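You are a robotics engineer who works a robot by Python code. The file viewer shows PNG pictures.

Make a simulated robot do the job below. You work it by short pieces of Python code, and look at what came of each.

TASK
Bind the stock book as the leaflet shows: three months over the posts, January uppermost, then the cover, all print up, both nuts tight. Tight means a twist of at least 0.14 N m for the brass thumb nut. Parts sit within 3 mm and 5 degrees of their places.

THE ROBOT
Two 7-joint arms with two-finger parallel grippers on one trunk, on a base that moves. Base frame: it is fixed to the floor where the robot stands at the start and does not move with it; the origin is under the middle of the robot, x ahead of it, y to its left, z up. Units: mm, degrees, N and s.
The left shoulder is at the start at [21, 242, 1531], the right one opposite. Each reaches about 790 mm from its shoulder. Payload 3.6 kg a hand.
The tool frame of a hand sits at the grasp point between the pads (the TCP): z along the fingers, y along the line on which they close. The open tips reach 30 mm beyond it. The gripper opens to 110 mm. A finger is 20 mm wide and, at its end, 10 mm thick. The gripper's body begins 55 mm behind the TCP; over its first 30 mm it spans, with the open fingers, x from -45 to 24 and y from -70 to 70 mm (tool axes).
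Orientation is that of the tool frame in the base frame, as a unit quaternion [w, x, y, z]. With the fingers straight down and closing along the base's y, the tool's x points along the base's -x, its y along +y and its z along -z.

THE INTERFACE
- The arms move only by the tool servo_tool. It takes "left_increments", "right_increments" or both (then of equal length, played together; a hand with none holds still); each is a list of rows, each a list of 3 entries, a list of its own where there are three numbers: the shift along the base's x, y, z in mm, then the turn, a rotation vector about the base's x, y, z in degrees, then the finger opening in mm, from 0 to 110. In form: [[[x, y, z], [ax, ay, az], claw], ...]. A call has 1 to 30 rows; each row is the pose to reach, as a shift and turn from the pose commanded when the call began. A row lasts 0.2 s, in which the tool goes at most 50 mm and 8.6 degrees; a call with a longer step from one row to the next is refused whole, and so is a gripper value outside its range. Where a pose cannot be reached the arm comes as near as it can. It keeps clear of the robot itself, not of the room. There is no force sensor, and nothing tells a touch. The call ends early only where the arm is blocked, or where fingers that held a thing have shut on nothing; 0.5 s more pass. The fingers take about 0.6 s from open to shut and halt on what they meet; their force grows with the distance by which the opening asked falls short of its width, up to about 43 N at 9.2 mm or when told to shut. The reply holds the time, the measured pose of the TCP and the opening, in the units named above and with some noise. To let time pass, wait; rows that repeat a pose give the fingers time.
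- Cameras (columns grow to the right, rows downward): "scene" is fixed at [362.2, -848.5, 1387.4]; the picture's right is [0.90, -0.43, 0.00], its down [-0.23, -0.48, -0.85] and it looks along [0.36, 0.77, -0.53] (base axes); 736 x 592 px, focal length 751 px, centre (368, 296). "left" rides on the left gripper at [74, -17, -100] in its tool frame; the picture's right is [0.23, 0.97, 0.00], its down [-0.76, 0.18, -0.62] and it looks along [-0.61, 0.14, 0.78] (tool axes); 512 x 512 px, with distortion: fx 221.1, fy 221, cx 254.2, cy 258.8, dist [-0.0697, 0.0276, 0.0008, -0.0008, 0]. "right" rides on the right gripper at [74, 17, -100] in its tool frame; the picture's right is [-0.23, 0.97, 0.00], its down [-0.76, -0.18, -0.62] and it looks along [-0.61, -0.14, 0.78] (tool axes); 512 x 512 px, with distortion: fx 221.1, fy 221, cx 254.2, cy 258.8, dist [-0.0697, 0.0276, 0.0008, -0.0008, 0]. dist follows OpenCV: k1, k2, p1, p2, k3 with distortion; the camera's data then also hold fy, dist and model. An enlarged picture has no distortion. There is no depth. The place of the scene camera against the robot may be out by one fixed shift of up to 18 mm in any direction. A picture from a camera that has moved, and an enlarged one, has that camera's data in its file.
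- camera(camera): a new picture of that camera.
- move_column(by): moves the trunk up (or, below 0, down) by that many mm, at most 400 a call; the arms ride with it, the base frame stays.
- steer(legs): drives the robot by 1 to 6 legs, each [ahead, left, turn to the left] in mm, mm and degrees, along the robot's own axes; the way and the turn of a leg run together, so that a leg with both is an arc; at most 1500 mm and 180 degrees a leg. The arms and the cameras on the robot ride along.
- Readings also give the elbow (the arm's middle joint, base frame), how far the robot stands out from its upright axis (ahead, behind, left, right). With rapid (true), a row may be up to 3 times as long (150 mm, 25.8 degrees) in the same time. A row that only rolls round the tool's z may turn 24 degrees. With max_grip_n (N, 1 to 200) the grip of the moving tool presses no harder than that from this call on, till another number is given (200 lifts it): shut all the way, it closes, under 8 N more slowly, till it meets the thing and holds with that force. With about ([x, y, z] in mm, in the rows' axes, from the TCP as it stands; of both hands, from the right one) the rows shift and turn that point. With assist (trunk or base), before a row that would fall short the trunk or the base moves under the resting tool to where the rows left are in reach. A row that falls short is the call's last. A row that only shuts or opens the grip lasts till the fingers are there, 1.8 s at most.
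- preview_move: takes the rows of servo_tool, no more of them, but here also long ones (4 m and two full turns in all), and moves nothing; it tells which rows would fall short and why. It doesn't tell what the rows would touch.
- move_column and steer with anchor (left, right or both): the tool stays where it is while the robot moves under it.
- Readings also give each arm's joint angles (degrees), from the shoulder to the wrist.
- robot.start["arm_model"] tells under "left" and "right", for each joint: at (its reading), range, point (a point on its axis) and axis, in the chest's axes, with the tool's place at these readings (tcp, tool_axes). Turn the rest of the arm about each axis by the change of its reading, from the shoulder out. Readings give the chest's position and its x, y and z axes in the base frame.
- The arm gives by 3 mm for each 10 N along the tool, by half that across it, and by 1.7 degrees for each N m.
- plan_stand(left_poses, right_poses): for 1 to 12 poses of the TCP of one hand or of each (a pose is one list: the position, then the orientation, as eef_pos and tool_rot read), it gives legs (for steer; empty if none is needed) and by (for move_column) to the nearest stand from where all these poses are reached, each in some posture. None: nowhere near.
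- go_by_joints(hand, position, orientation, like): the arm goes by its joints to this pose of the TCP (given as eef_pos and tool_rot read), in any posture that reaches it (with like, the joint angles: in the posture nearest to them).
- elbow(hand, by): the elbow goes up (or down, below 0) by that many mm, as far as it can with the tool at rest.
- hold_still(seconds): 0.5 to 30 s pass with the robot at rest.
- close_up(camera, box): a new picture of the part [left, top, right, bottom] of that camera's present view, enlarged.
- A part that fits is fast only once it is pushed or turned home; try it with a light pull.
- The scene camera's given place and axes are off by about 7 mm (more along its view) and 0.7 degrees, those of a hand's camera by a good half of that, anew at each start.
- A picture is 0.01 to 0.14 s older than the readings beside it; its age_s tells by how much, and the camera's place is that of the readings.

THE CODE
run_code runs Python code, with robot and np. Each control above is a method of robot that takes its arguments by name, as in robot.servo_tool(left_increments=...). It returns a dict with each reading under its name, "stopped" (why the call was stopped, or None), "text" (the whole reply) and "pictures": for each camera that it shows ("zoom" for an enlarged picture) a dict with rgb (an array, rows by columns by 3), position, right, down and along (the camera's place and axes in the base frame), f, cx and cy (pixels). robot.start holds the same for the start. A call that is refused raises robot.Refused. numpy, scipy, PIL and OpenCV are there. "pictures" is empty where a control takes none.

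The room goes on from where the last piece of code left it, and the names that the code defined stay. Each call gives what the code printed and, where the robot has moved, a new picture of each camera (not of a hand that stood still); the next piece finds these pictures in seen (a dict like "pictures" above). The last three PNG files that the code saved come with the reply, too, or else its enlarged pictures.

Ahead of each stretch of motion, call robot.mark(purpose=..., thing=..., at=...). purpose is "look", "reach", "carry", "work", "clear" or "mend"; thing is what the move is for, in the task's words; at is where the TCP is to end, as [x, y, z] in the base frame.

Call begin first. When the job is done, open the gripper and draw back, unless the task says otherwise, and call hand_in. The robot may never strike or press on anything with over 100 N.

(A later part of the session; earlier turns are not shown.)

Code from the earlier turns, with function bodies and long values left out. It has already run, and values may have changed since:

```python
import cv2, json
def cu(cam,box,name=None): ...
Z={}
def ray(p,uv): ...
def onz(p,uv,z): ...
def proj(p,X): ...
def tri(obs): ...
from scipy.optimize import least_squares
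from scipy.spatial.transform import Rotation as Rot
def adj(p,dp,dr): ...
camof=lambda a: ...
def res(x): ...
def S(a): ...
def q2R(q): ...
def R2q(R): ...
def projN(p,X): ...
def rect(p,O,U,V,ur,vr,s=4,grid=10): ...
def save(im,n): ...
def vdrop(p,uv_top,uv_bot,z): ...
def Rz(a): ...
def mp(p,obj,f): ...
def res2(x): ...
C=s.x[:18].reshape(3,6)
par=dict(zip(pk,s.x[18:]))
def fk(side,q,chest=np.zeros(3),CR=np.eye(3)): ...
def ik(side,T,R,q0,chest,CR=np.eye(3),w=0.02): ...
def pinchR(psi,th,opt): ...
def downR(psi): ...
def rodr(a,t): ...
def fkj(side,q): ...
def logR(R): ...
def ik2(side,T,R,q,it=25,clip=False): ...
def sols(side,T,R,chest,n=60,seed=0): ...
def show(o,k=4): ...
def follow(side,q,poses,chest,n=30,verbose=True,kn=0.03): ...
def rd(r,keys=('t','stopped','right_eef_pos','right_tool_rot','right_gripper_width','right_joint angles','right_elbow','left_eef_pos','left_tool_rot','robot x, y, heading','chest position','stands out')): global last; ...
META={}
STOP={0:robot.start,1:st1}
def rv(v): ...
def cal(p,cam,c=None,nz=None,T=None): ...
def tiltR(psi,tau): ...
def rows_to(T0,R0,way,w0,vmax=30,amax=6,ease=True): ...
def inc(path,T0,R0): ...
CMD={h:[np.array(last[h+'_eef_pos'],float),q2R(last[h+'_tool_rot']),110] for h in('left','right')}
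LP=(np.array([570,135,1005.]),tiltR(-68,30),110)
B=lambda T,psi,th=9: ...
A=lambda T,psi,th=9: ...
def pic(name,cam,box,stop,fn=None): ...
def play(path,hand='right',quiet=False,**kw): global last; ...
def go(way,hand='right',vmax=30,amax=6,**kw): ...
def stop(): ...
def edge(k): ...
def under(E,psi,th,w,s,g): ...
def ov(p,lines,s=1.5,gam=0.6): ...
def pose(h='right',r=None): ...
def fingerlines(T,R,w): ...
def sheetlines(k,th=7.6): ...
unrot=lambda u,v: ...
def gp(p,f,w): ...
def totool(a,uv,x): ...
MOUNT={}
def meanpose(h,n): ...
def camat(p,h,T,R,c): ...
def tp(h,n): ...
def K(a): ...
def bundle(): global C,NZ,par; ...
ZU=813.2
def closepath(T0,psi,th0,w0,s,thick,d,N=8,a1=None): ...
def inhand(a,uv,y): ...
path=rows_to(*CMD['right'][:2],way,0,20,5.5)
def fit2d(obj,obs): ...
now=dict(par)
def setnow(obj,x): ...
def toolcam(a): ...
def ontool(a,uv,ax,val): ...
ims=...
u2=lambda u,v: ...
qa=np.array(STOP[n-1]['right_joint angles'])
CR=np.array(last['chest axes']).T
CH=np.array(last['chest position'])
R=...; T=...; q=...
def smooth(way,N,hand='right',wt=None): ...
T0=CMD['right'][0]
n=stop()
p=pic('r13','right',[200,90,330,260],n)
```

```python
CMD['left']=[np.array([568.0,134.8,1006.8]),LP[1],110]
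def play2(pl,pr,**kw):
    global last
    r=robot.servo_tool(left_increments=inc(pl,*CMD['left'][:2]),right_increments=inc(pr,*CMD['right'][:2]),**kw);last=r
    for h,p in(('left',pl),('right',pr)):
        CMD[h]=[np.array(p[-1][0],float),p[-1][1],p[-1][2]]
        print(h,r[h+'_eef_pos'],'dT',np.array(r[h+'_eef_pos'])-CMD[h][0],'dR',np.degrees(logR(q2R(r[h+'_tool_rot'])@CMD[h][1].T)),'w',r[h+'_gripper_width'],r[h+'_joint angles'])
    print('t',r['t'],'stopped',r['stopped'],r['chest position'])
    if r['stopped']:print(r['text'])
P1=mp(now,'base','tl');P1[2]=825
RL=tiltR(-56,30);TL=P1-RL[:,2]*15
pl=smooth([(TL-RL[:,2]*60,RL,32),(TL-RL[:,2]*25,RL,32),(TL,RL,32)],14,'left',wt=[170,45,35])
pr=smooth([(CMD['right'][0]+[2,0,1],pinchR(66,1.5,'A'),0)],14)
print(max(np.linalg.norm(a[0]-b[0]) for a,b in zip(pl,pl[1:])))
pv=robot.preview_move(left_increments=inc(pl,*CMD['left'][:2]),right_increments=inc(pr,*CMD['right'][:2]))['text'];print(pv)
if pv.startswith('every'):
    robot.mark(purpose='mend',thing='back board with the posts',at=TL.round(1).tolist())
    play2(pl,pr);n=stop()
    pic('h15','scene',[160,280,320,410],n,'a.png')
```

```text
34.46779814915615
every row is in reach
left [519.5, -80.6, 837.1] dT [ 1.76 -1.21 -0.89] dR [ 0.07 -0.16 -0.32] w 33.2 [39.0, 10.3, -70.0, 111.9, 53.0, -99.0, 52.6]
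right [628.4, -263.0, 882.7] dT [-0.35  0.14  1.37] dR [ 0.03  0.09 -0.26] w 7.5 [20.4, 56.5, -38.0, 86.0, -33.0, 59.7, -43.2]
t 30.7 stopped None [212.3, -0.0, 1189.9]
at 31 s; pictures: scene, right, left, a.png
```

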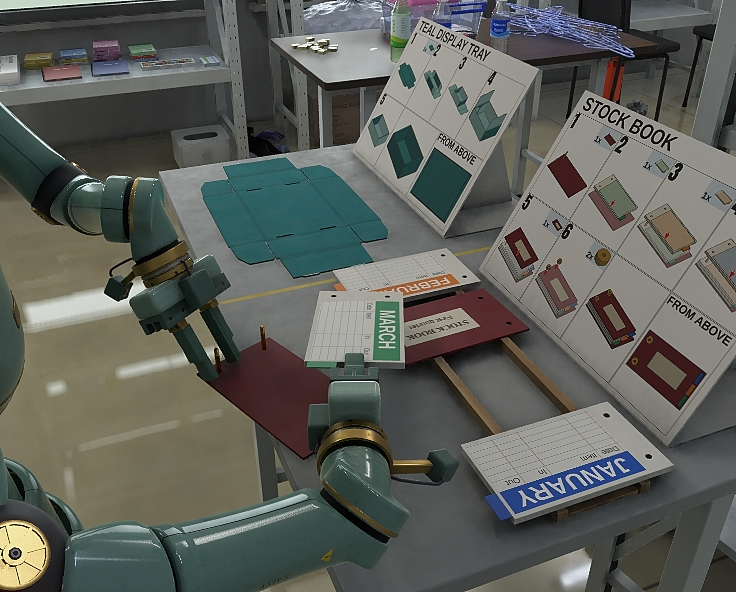

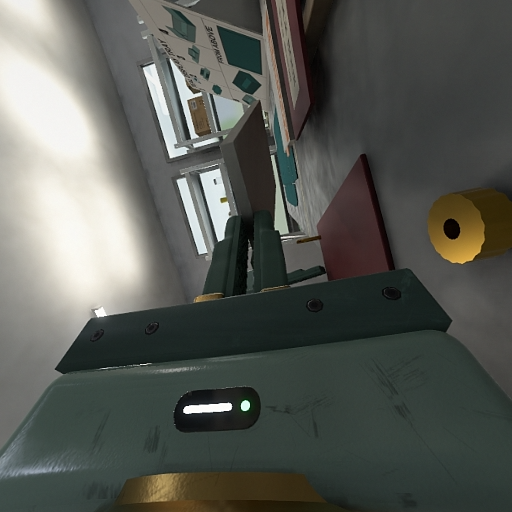

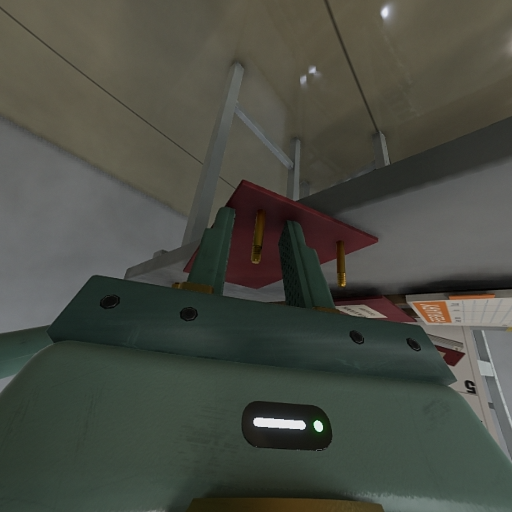

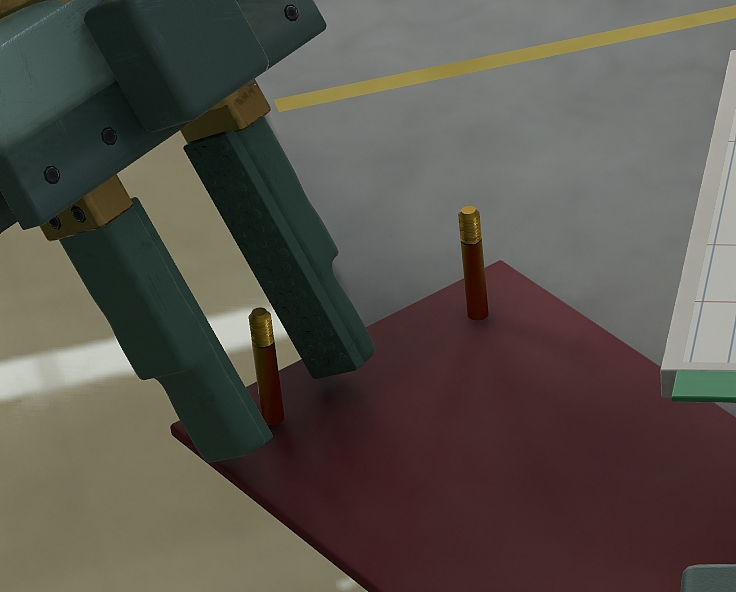

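```python
play([(CMD['left'][0],CMD['left'][1],0)],'left')
a0=mp(now,'base','tl');a1=mp(par,'base','tl');da=par['base_a']-now['base_a']
cen=np.r_[np.linalg.solve(np.eye(2)-Rz(da)[:2,:2],a1[:2]-Rz(da)[:2,:2]@a0[:2]),0];print(cen,da)
T0,R0,_=CMD['left'];u=np.arange(1,10)/9;u=3*u*u-2*u**3
path=[(cen+Rz(da*t)@(T0-cen)+[0,0,0.4*min(1,t*8)],Rz(da*t)@R0,0) for t in u]
pv=robot.preview_move(left_increments=inc(path,T0,R0))['text'];print(pv)
if pv.startswith('every') and last['left_gripper_width']>2:
    robot.mark(purpose='mend',thing='back board with the posts',at=path[-1][0].round(1).tolist())
    play(path,'left');n=stop()
    pic('h16','scene',[230,280,390,410],n,'a.png')
```

```text
t 31.7 rows 1 stopped None pos [519.3, -80.5, 836.9] dT [ 1.56 -1.11 -1.09] dR [ 0.2  -0.13  0.28] w 5.4 q [38.8, 10.2, -70.0, 111.9, 52.9, -99.4, 53.3] elbow [398.9, 271.1, 925.2] chest [212.6, -0.1, 1189.9]
[ 596.36 -271.29    0.  ] -23.968557009048524
every row is in reach
t 34.1 rows 9 stopped None pos [602.3, -65.6, 838.3] dT [-0.18 -1.6  -0.09] dR [ 0.39 -0.25  0.21] w 5.4 q [51.2, 12.5, -65.3, 94.0, 75.8, -85.3, 10.9] elbow [451.3, 281.6, 971.1] chest [212.6, -0.0, 1189.9]
at 34 s; pictures: scene, left, a.png
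```

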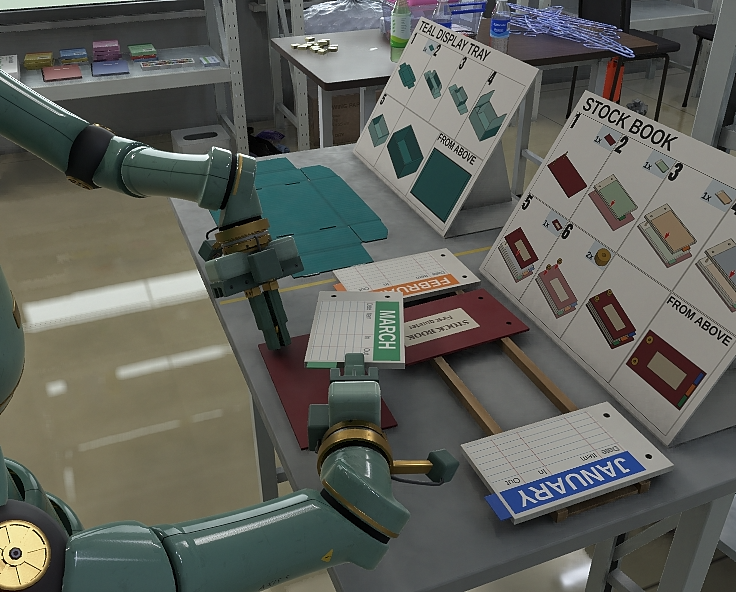

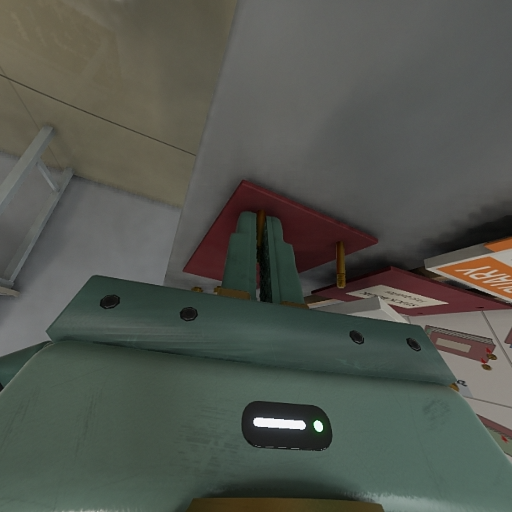

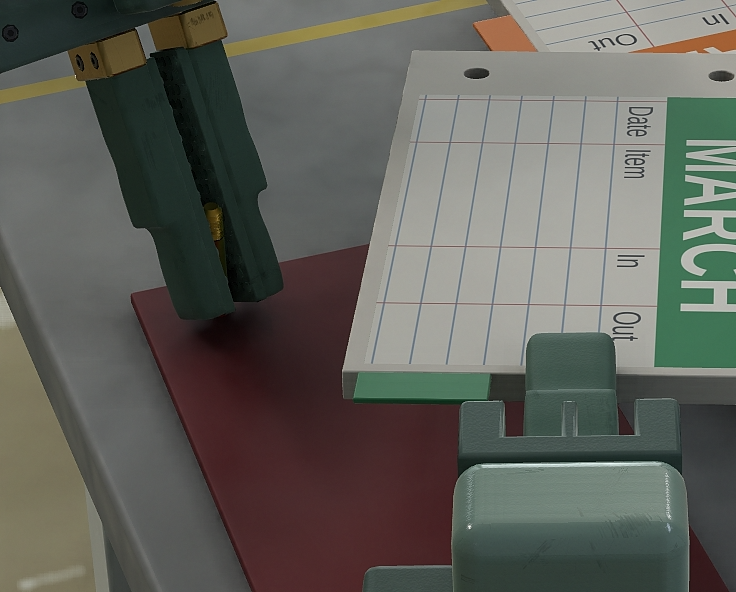

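```python
robot.mark(purpose='clear',thing='back board with the posts',at=LP[0].tolist())
T0,R0,_=CMD['left']
play([(T0,R0,26)],'left',quiet=True)
play(smooth([(T0-R0[:,2]*45,R0,26),(np.array([568.,130,1000]),LP[1],110)],12,'left',wt=[55,200]),'left');n=stop()
pic('h17','scene',[245,290,365,386],n,'a.png');pic('l8','left',[195,165,275,245],n,'b.png');pic('h18','scene',[250,280,430,460],n,'c.png')
```

```text
t 37.4 rows 12 stopped None pos [568.9, 130.0, 1001.0] dT [0.9 0.  1. ] dR [ 0.07 -0.13 -0.19] w 109.8 q [61.2, 50.0, -52.1, 131.1, 104.7, -96.5, 31.9] elbow [416.8, 467.9, 1069.4] chest [212.6, 0.5, 1191.1]
at 37 s; pictures: scene, left, a.png, b.png, c.png
```

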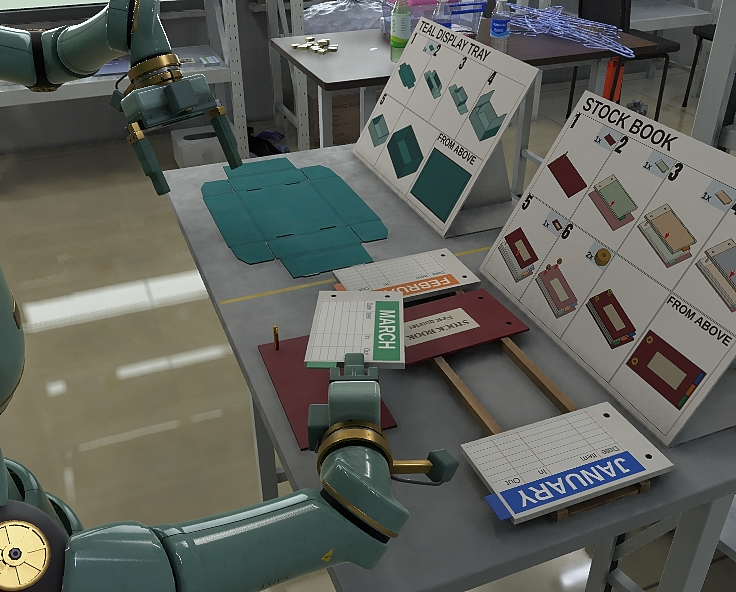

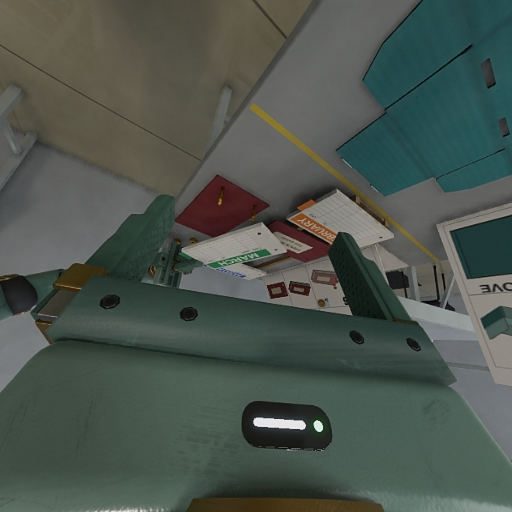

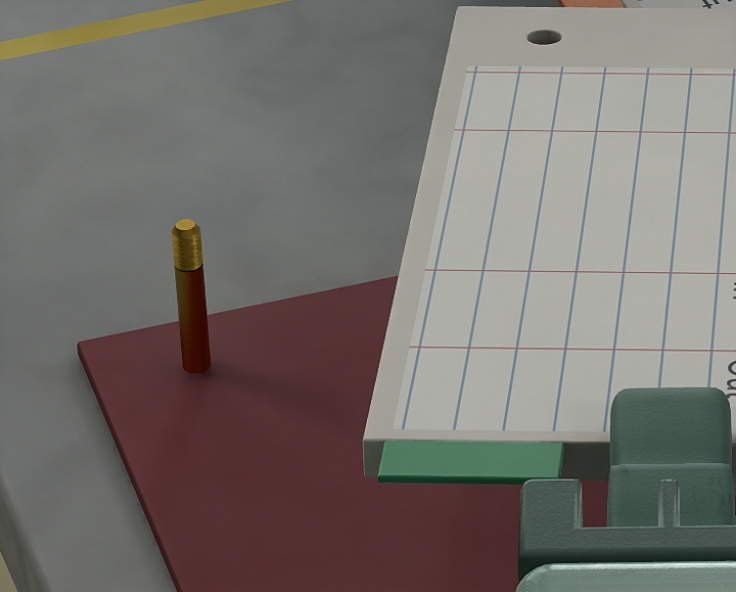

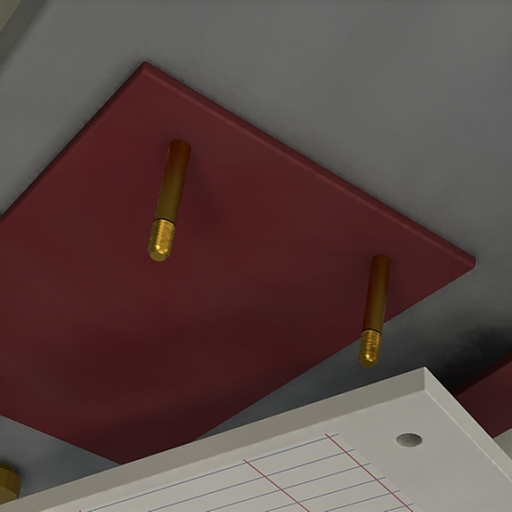

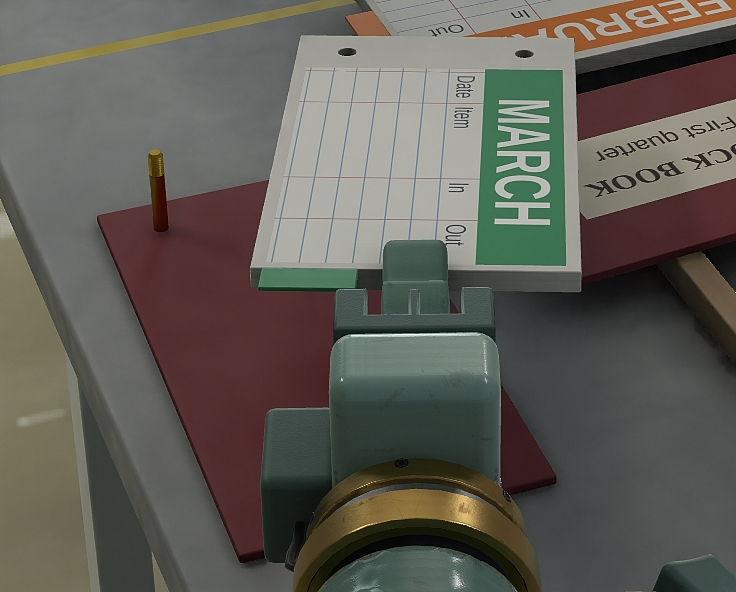

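```python
setnow('base',fit2d('base',[('h17','tl',(185.5,225)),('h17','hl',(196.5,365.5)),('h17','fl',(78,343)),('h18','nl',(240,557)),('h18','nr',(557,477)),('h18','tl',(155,153))]))
PT=[mp(now,'base','tl'),mp(now,'base','tr')];PM=(PT[0]+PT[1])/2
print(PT,[proj(K('l8'),P) for P in PT])
def Kl(a,tips):
    q=K(a);d=np.mean([np.array(uv)-proj(q,P) for uv,P in zip(tips,PT) if uv is not None],0);q['cx']+=d[0];q['cy']+=d[1];print('px off',d);return q
LREF=Kl('l8',[(158.5,254.5),(368,361.5)]);LD=np.array([LREF['cx']-Z['l8']['cx'],LREF['cy']-Z['l8']['cy']])/Z['l8']['f']
def KL(a):
    q=dict(LREF);p=Z[a];q['rgb']=p['rgb'];q['f']=p['f'];q['cx']=p['cx']+LD[0]*p['f'];q['cy']=p['cy']+LD[1]*p['f'];return q
X,e=tri([(K('h17'),(544,37)),(KL('l8'),(409,440))]);T,R,_=CMD['right'];print(X,e,R.T@(X-T))
hl=R.T@(X-T)
o,d=ray(K('h18'),(524.5,54));o=R.T@(o-T);d=R.T@d;hr=o+d*(hl[1]-o[1])/d[1];print(hl,hr)
hm=hl+np.array([35.0,0,-1.66]);sag=6.6;yawoff=2.7
hb=hm+7.7*np.array([0,np.cos(np.radians(sag)),-np.sin(np.radians(sag))])
Rp=pinchR(now['base_a']+yawoff,2.0,'A');Tp=PM+[0,-0.4,3.5]-Rp@hb;print(Tp,T+R@hb)
robot.mark(purpose='carry',thing='March',at=(Tp-[0,0,8]).round(1).tolist())
play(smooth([(Tp+[1,0,6],pinchR(now['base_a']+yawoff-2,1.6,'A'),0),(Tp,Rp,0)],9,wt=[5,1.5]));n=stop()
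pic('h19','scene',[245,280,365,376],n,'a.png');pic('l9','left',[195,175,275,255],n,'b.png')
p=pic('r14','right',[240,130,320,210],n);save(np.ascontiguousarray(np.rot90(ov(p,[],1.5),-1)),'c.png')
```

```text
base [638.27 -73.52  85.06] was [638.69 -74.45  84.97] res [-0.4  0.8  0.3  0.6  0.2 -1.3  0.7  0.1 -0.8 -0.1 -0.2  0.1]
[array([603.37, -70.51, 838.59]), array([673.18, -76.54, 838.59])] [array([157.43, 252.14]), array([366.98, 359.94])]
px off [1.04 1.96]
[685.9  -69.36 862.25] [0.0, 0.0] [-26.6   13.83 200.7 ]
[-26.6   13.83 200.7 ] [ 43.57  13.83 197.08]
[ 622.17 -270.73  870.46] [716.76 -86.11 854.67]
t 39.7 rows 9 stopped None pos [622.7, -270.6, 870.6] dT [0.53 0.13 0.14] dR [-0.1   0.2  -0.27] w 7.5 q [38.2, 50.6, -50.8, 65.1, -53.7, 95.8, -53.4] elbow [355.3, -468.6, 1011.4] chest [212.6, 0.5, 1191.1]
at 40 s; pictures: scene, right, a.png, b.png, c.png
```

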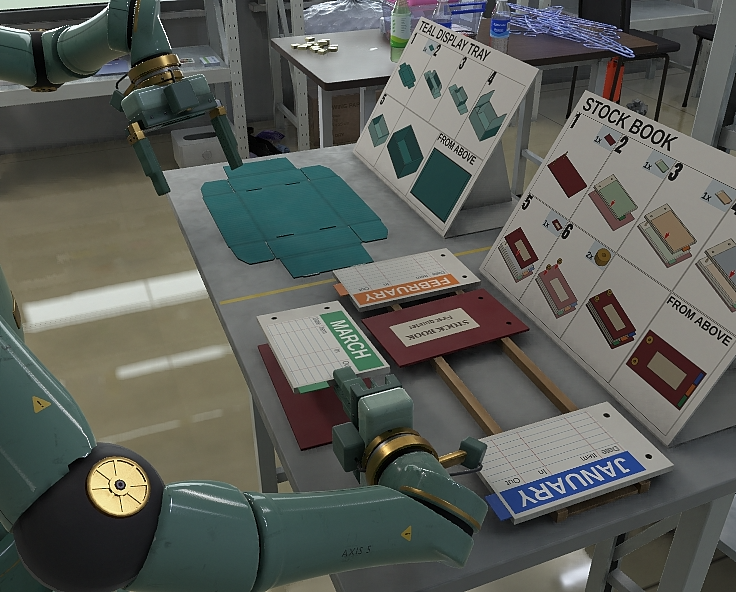

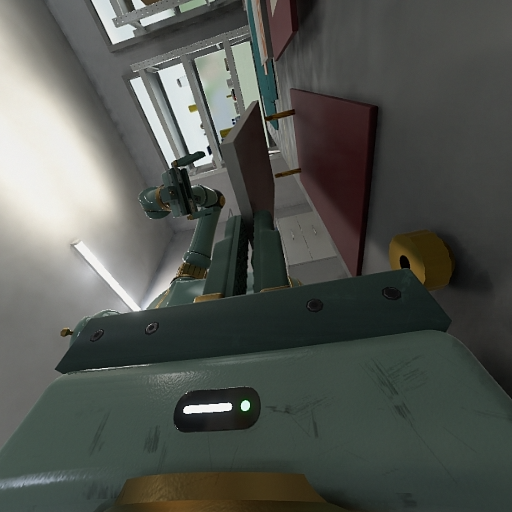

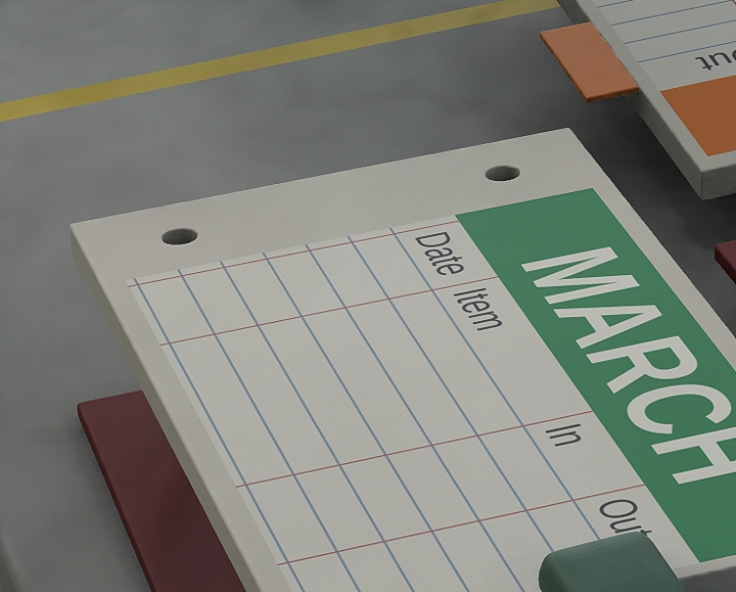

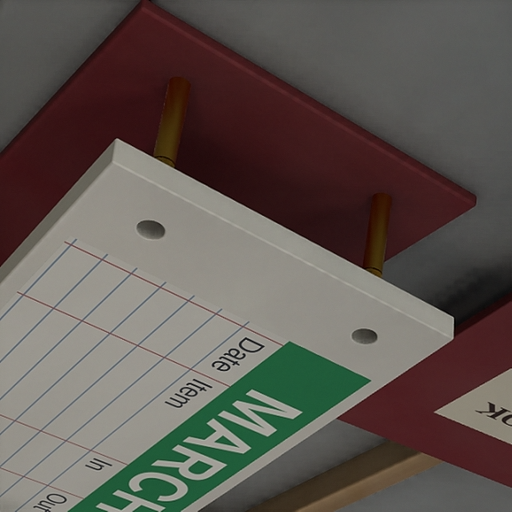

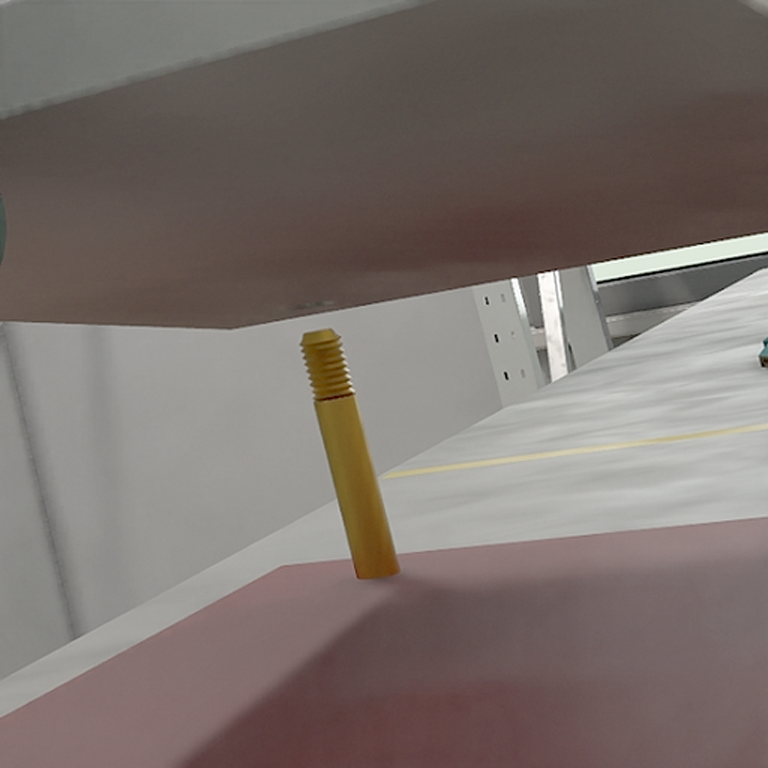

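```python
def holes(a,b,ua,ub):
    H=[]
    for x,y,P in zip(ua,ub,PT):
        X,e=tri([(K(a),x),(KL(b),y)]);H.append(X);print('hole top - post tip',X-P,e)
    d=H[1]-H[0];print('spacing',np.linalg.norm(d),'yaw',np.degrees(np.arctan2(d[1],d[0]))+90,'posts',now['base_a'])
    return H
H=holes('h19','l9',[(179.5,236.5),(502.5,173.5)],[(150.5,229.5),(364.5,336.5)])
# body clearance over the nuts
T,R,_=CMD['right'];print([T+R@[0,54,z] for z in(-55,-105)],par['zn'])
print(totool('h6',(303,527),23.7),totool('h6',(226,540),23.7),totool('h6',(366,137),23.7))
```

```text
hole top - post tip [-0.    0.49 12.45] [0.2, 0.2]
hole top - post tip [ 0.11  0.18 12.46] [0.3, 0.3]
spacing 70.20706150211973 yaw 84.81180246002098 posts 85.05942355454559
[array([ 619.95, -327.54,  818.42]), array([ 618.  , -377.47,  820.16])] 811.0792154309005
[ 23.7   54.97 -55.95] [ 23.7   55.18 -75.76] [ 23.7  -57.21 -56.23]
at 40 s; pictures: none, as the robot has not moved
```

```python
T,R,_=CMD['right'];hmid=R.T@((H[0]+H[1])/2-T)+3.85*np.array([0,np.cos(np.radians(sag)),-np.sin(np.radians(sag))])
psi=now['base_a']+yawoff+0.1
def at(pt,X,psi,th,w): R=pinchR(psi,th,'A');return (np.array(X)-R@pt,R,w)
way=[at(hmid,PM+[0,0,3.8],psi,2.4,0),at(hmid,PM+[0,0,3.8-9.5],psi,4.4,0)]
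print([(a[0]+a[1]@[0,55,-55])[2] for a in way])
play(smooth(way,6,wt=[5,9.5]));n=stop()
pic('h20','scene',[245,280,365,376],n,'a.png');pic('l10','left',[195,175,275,255],n,'b.png')
```

```text
[np.float64(814.3444024202208), np.float64(813.7445058456159)]
t 41.1 rows 6 stopped None pos [622.3, -269.1, 864.9] dT [-0.23  0.27  0.54] dR [-0.22  0.01  0.11] w 7.5 q [38.9, 50.7, -51.5, 65.4, -55.2, 94.4, -52.3] elbow [359.2, -469.8, 1010.8] chest [212.6, 0.5, 1191.1]
at 41 s; pictures: scene, right, a.png, b.png
```

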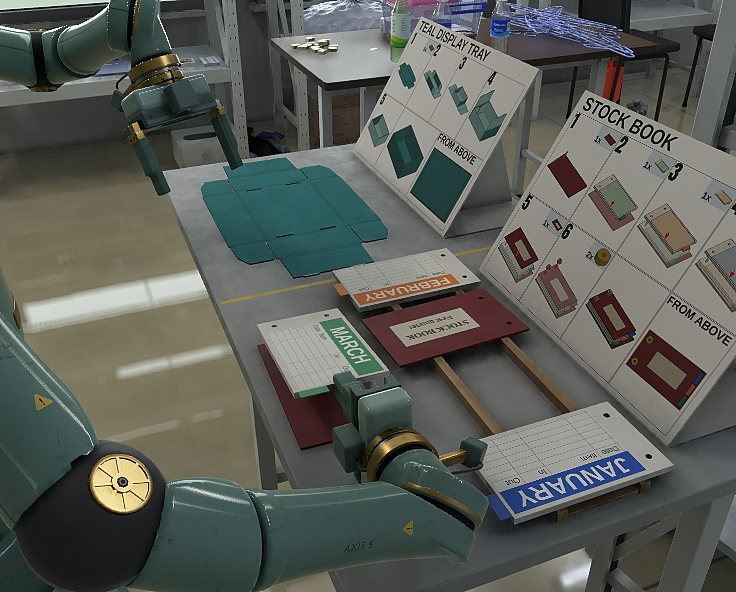

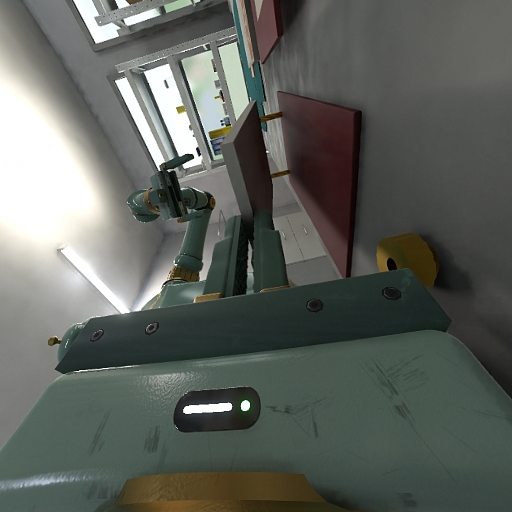

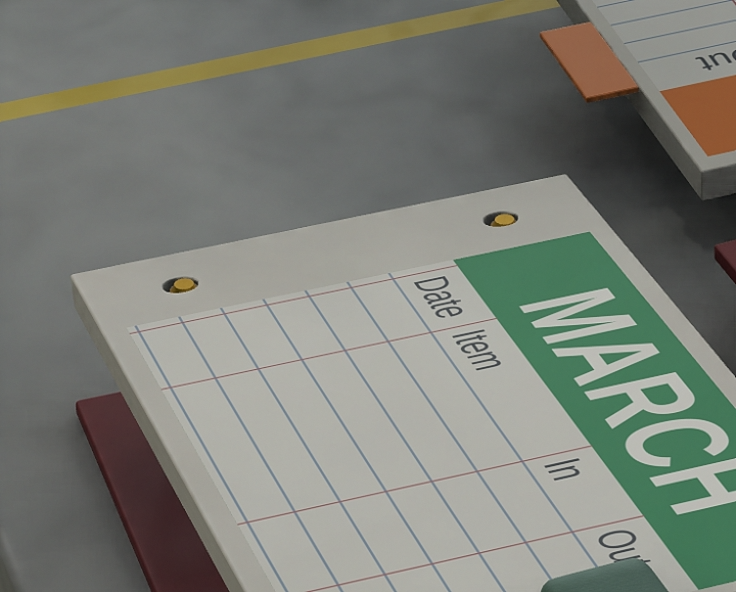

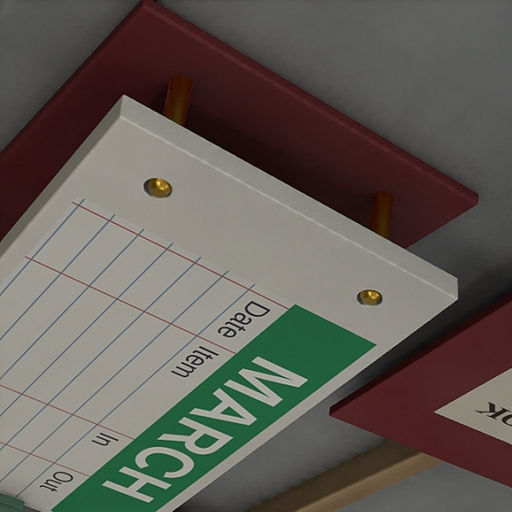

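```python
def lowerpath(psi,th0,ze,zfloor,thick,N=8,th1=30,w0=14,w1=30,back=0.5):
    T,R,_=CMD['right'];E0=T+R@[0,w0/2,ze];s=30-ze;f=Rz(psi)[:,0]
    E1=E0-f*back;E1[2]=zfloor+1.3+10*np.cos(np.radians(th1))+s*np.sin(np.radians(th1))
    u=np.arange(1,N+1)/N;u=0.3*u+0.7*(3*u*u-2*u**3);out=[];wl=w0
    for t in u:
        w=w0+(w1-w0)*t;w=w if w-wl>=3 else wl;wl=w
        out.append(at(np.array([0,w/2,ze]),E0+(E1-E0)*t,psi,th0+(th1-th0)*t,w))
    print('body corner z',[round((a[0]+a[1]@[0,55,-55])[2],1) for a in out],'edge',E0,E1)
    return out
lp=lowerpath(psi,4.4,24.8,802.5,7.7)
pv=robot.preview_move(right_increments=inc(lp,*CMD['right'][:2]))['text'];print(pv)
if pv.startswith('every'):
    robot.mark(purpose='carry',thing='March',at=lp[-1][0].round(1).tolist())
    play([(CMD['right'][0],CMD['right'][1],14)]+lp);n=stop()
    pic('h21','scene',[240,300,420,460],n,'a.png');pic('l11','left',[165,165,285,285],n,'b.png')
```

```text
body corner z [np.float64(813.5), np.float64(813.3), np.float64(815.7), np.float64(815.6), np.float64(818.0), np.float64(818.0), np.float64(819.9), np.float64(819.9)] edge [ 623.43 -245.2   855.48] [ 623.41 -245.7   815.06]
every row is in reach
t 43.5 rows 9 stopped None pos [623.0, -260.4, 841.6] dT [ 0.12 -0.46  1.62] dR [-0.09  0.32  0.21] w 28.6 q [44.0, 57.1, -57.5, 81.0, -69.8, 73.3, -27.0] elbow [355.1, -489.3, 1040.1] chest [212.5, 0.6, 1191.1]
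at 44 s; pictures: scene, right, a.png, b.png
```

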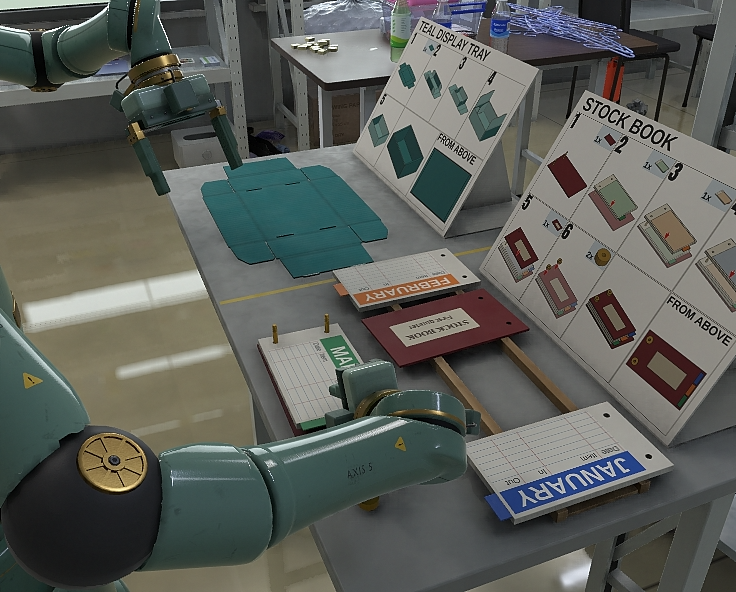

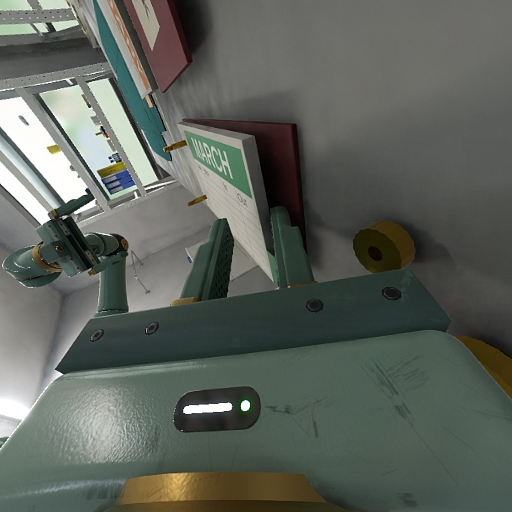

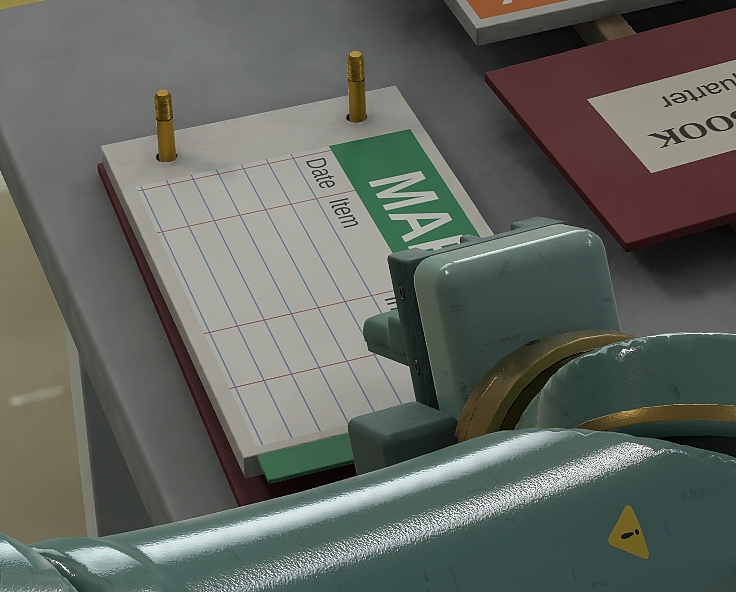

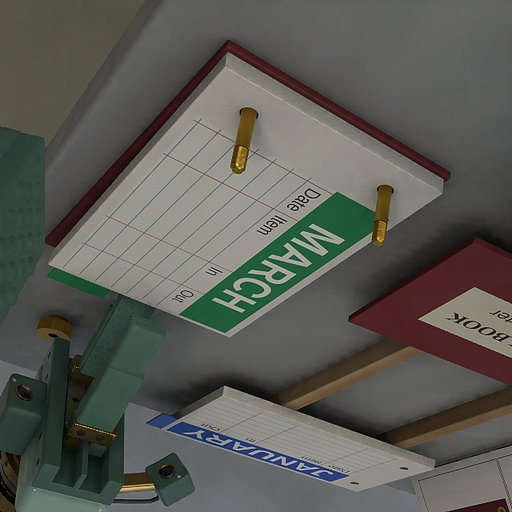

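```python
def boxpts(x,y,z,st=5):
    g=[np.linspace(a,b,max(2,int(np.ceil((b-a)/st))+1)) for a,b in(x,y,z)];G=np.stack(np.meshgrid(*g,indexing='ij'),-1)
    m=np.ones(G.shape[:3],bool);m[1:-1,1:-1,1:-1]=False;return G[m]
ang=np.linspace(0,2*np.pi,30)
FIX={'body':np.r_[boxpts((-24,24),(-55,55),(-110,-55)),boxpts((-45,-24),(-22,22),(-105,-65))],
 'cam':np.array([82,22,-113])+boxpts((-12.5,12.5),(-12.5,12.5),(-12.5,12.5))@MOUNT['right'][1].T,
 'wrist':np.array([(r_*np.cos(a),r_*np.sin(a),z) for z,r_ in[(-115,37),(-130,37),(-150,40),(-170,48),(-190,50),(-210,48)] for a in ang])}
def handpts(w):
    f=np.r_[boxpts((-10,10),(w/2,w/2+10),(2,30),4),boxpts((-11,11),(w/2,w/2+15),(-55,2),4)]
    return dict(FIX,low=f,upp=f*[1,-1,1])
def dbox(X,c,a,lo,hi):
    L=(X-[c[0],c[1],0])@Rz(a);q=np.maximum(np.array(lo)-L,L-np.array(hi));return (np.linalg.norm(np.maximum(q,0),axis=1)+np.minimum(q.max(1),0)).min()
def dcyl(X,c,r_,top):
    q=np.c_[np.linalg.norm(X[:,:2]-c[:2],axis=1)-r_,X[:,2]-top];return (np.linalg.norm(np.maximum(q,0),axis=1)+np.minimum(q.max(1),0)).min()
ONRAIL=['feb','cov','jan'];STACK=810.2;NUTS=['nA','nB']
def clear(path,held=None,lim=12,skip=()):
    best={};full=[tuple(CMD['right'])]+list(path)
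    for i in range(1,len(full)):
        for t in(0.5,1):
            T=full[i-1][0]*(1-t)+full[i][0]*t;R=rv(np.degrees(logR(full[i][1]@full[i-1][1].T))*t)@full[i-1][1];hp=handpts(max(7,full[i-1][2]*(1-t)+full[i][2]*t))
            if held is not None:hp['held']=held
            for k,Pn in hp.items():
                X=T+Pn@R.T;D={'table':dbox(X,(552,-130),-3,(0,-335,760),(600,700,799)),'book':dbox(X,(now['base_x'],now['base_y']),now['base_a'],(-175,-57,799),(18,57,STACK)),'board':dbox(X,(now['base_x'],now['base_y']),now['base_a'],(-190.6,-57,799),(18,57,802.5))}
                for f in('tl','tr'):D[f]=dcyl(X,mp(now,'base',f),3,838.6)
                for f in NUTS:D[f]=dcyl(X,mp(now,f,''),11,811.1)
                for f in ONRAIL:
                    if f not in skip:D[f]=dbox(X,(now[f+'_x'],now[f+'_y']),now[f+'_a'],(-174.5,-56,ZU),(17,56,816.6 if f=='cov' else 820.9))
                for o,d in D.items():
                    if d<best.get((k,o),(lim,))[0]:best[(k,o)]=(round(float(d),1),i)
    print(sorted(best.items(),key=lambda a:a[1]))
setnow('base',fit2d('base',[('h21','tl',(163,93)),('h21','tr',(356,54)),('h21','fl',(97,165))]))
def edge(k,off=0): E=(mp(now,k,'nl')+mp(now,k,'nr'))/2+Rz(now[k+'_a'])[:,1]*off;E[2]=ZU;return E
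def steps(path,h='right'):
    f=[tuple(CMD[h])]+list(path);return round(max(np.linalg.norm(a[0]-b[0]) for a,b in zip(f,f[1:])),1),round(max(np.degrees(np.linalg.norm(logR(a[1]@b[1].T))) for a,b in zip(f,f[1:])),1)
T0,R0,w0=CMD['right'];f=Rz(psi)[:,0]
E=edge('feb',32);pre=under(E,-3,9,88,-5,0.3)
way=[(T0-f*13+[0,0,0.5],R0,w0),(T0-f*24+[0,0,22],pinchR(psi-2,27,'A'),w0),(np.array([645,-215,900]),pinchR(55,15,'A'),60),(np.array([690,-15,910]),pinchR(3,9,'A'),88),(pre[0]+[-4,-1,16],pre[1],88),pre]
path=smooth(way,28,wt=[2.2,1.8,5,10,2.5,1.5]);print(steps(path));clear(path)
print(robot.preview_move(right_increments=inc(path,*CMD['right'][:2]))['text'])
```

```text
base [638.45 -70.29  85.66] was [638.69 -74.45  84.97] res [-0.2  0.9 -1.  -0.1  1.2 -0.7]
(np.float64(24.6), np.float64(8.8))
[(('low', 'book'), (-0.6, 1)), (('low', 'board'), (1.3, 1)), (('low', 'table'), (4.3, 28)), (('low', 'feb'), (4.5, 28)), (('body', 'nA'), (9.4, 5)), (('body', 'nB'), (10.5, 1))]
every row is in reach
at 44 s; pictures: scene
```

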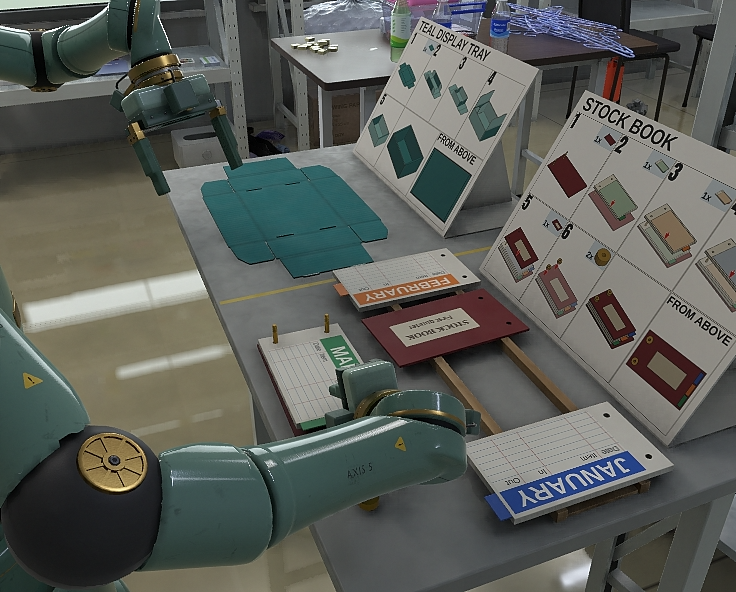

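```python
robot.mark(purpose='clear',thing='March',at=way[1][0].round(1).tolist())
play(smooth(way[:2],5,wt=[2.4,1.6]))
path=smooth(way[2:],22,wt=[6,10,2.5,1.5]);print(steps(path));clear(path)
pv=robot.preview_move(right_increments=inc(path,*CMD['right'][:2]))['text'];print(pv)
if pv.startswith('every') and not last['stopped']:
    robot.mark(purpose='reach',thing='February',at=under(E,-3,9,88,22,0.3)[0].round(1).tolist())
    play(path);n=stop()
    pic('h22','scene',[285,230,385,310],n);pic('r15','right',[270,130,390,250],n)
    L=fingerlines(*tp('right',n),88+2*par['py'])+sheetlines('feb')
    save(ov(K('h22'),L,1),'a.png');save(np.ascontiguousarray(np.rot90(ov(K('r15'),L),-1)),'b.png');print(tp('right',n)[0]-CMD['right'][0])
```

```text
t 45.0 rows 5 stopped None pos [622.5, -283.0, 862.0] dT [0.52 0.92 0.02] dR [0.09 0.03 0.13] w 28.5 q [42.5, 60.3, -54.7, 80.9, -65.3, 75.7, -30.2] elbow [345.6, -503.2, 1053.0] chest [212.6, 0.5, 1191.1]
(np.float64(28.4), np.float64(7.7))
[(('low', 'table'), (4.3, 22)), (('low', 'feb'), (4.5, 22))]
every row is in reach
t 49.6 rows 22 stopped None pos [707.3, 36.9, 862.1] dT [0.2  1.12 0.26] dR [-0.22 -0.16  0.26] w 87.5 q [35.7, -0.8, -67.1, 78.4, -32.7, -80.4, 18.8] elbow [385.9, -208.9, 916.3] chest [212.5, 0.8, 1191.1]
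[0.12 0.44 0.14]
at 50 s; pictures: scene, right, a.png, b.png
```

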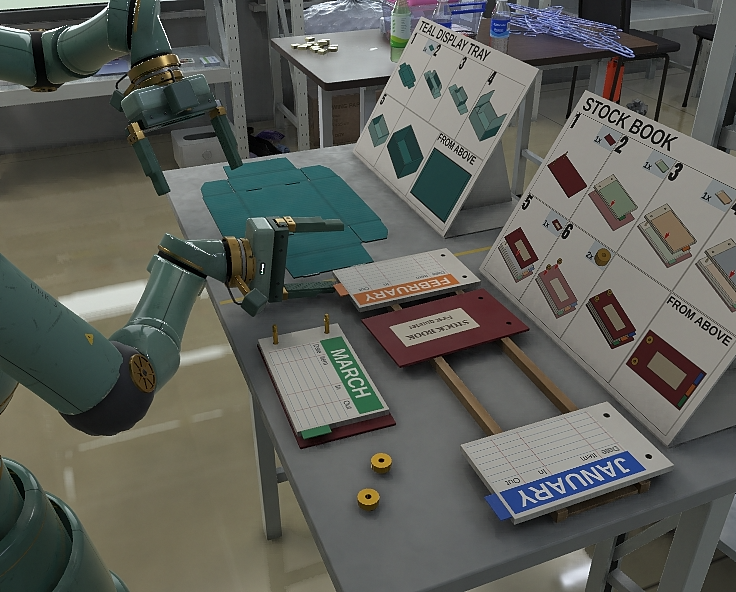

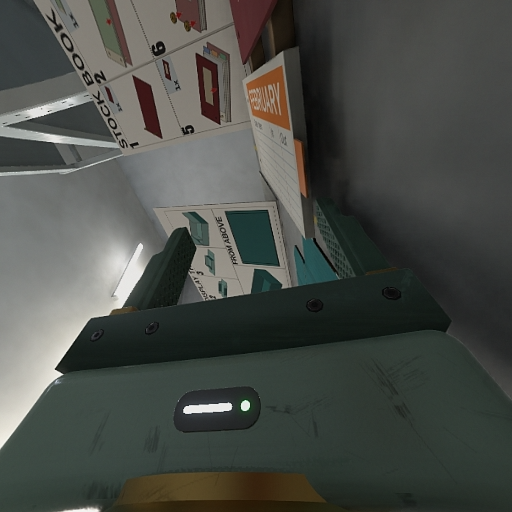

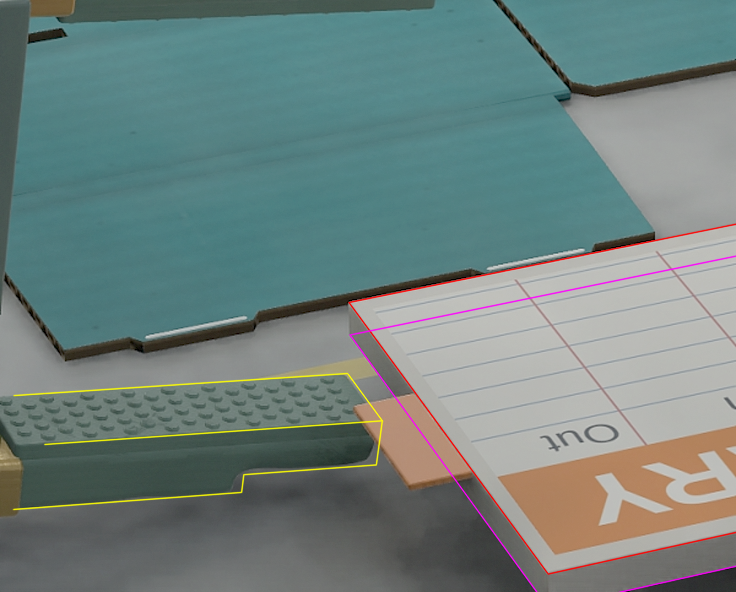

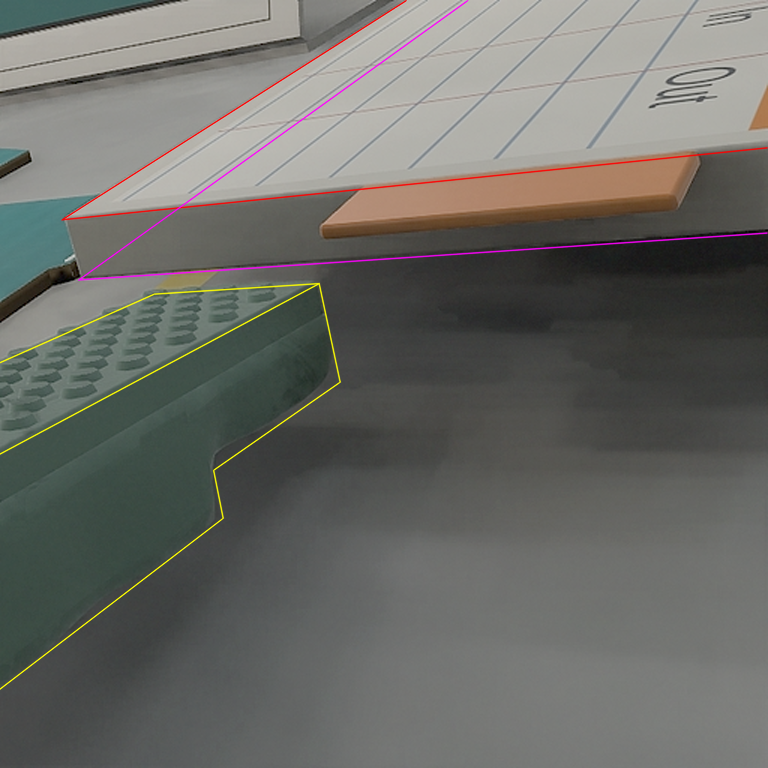

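```python
path=smooth([under(E,-3,9,88,7,1.8),under(E,-3,9,88,22,0.6)],5);clear(path,lim=8)
play(path);n=stop()
pic('h23','scene',[295,230,395,310],n);pic('r16','right',[270,130,390,250],n)
L=fingerlines(*tp('right',n),88+2*par['py'])+sheetlines('feb')
save(ov(K('h23'),L,1),'a.png');save(np.ascontiguousarray(np.rot90(ov(K('r16'),L),-1)),'b.png');print(tp('right',n)[0]-CMD['right'][0])
pic('h24','scene',[245,290,365,386],n,'c.png')
```

```text
[(('low', 'table'), (-0.3, 5)), (('low', 'feb'), (0.9, 5))]
t 51.1 rows 5 stopped None pos [734.2, 34.5, 857.5] dT [0.52 0.11 0.18] dR [ 0.   -0.05  0.13] w 87.5 q [38.8, -2.0, -66.4, 72.4, -32.8, -76.6, 20.0] elbow [402.1, -206.3, 924.3] chest [212.7, 0.7, 1191.1]
[-0.08 -0.3   0.3 ]
at 51 s; pictures: scene, right, a.png, b.png, c.png
```

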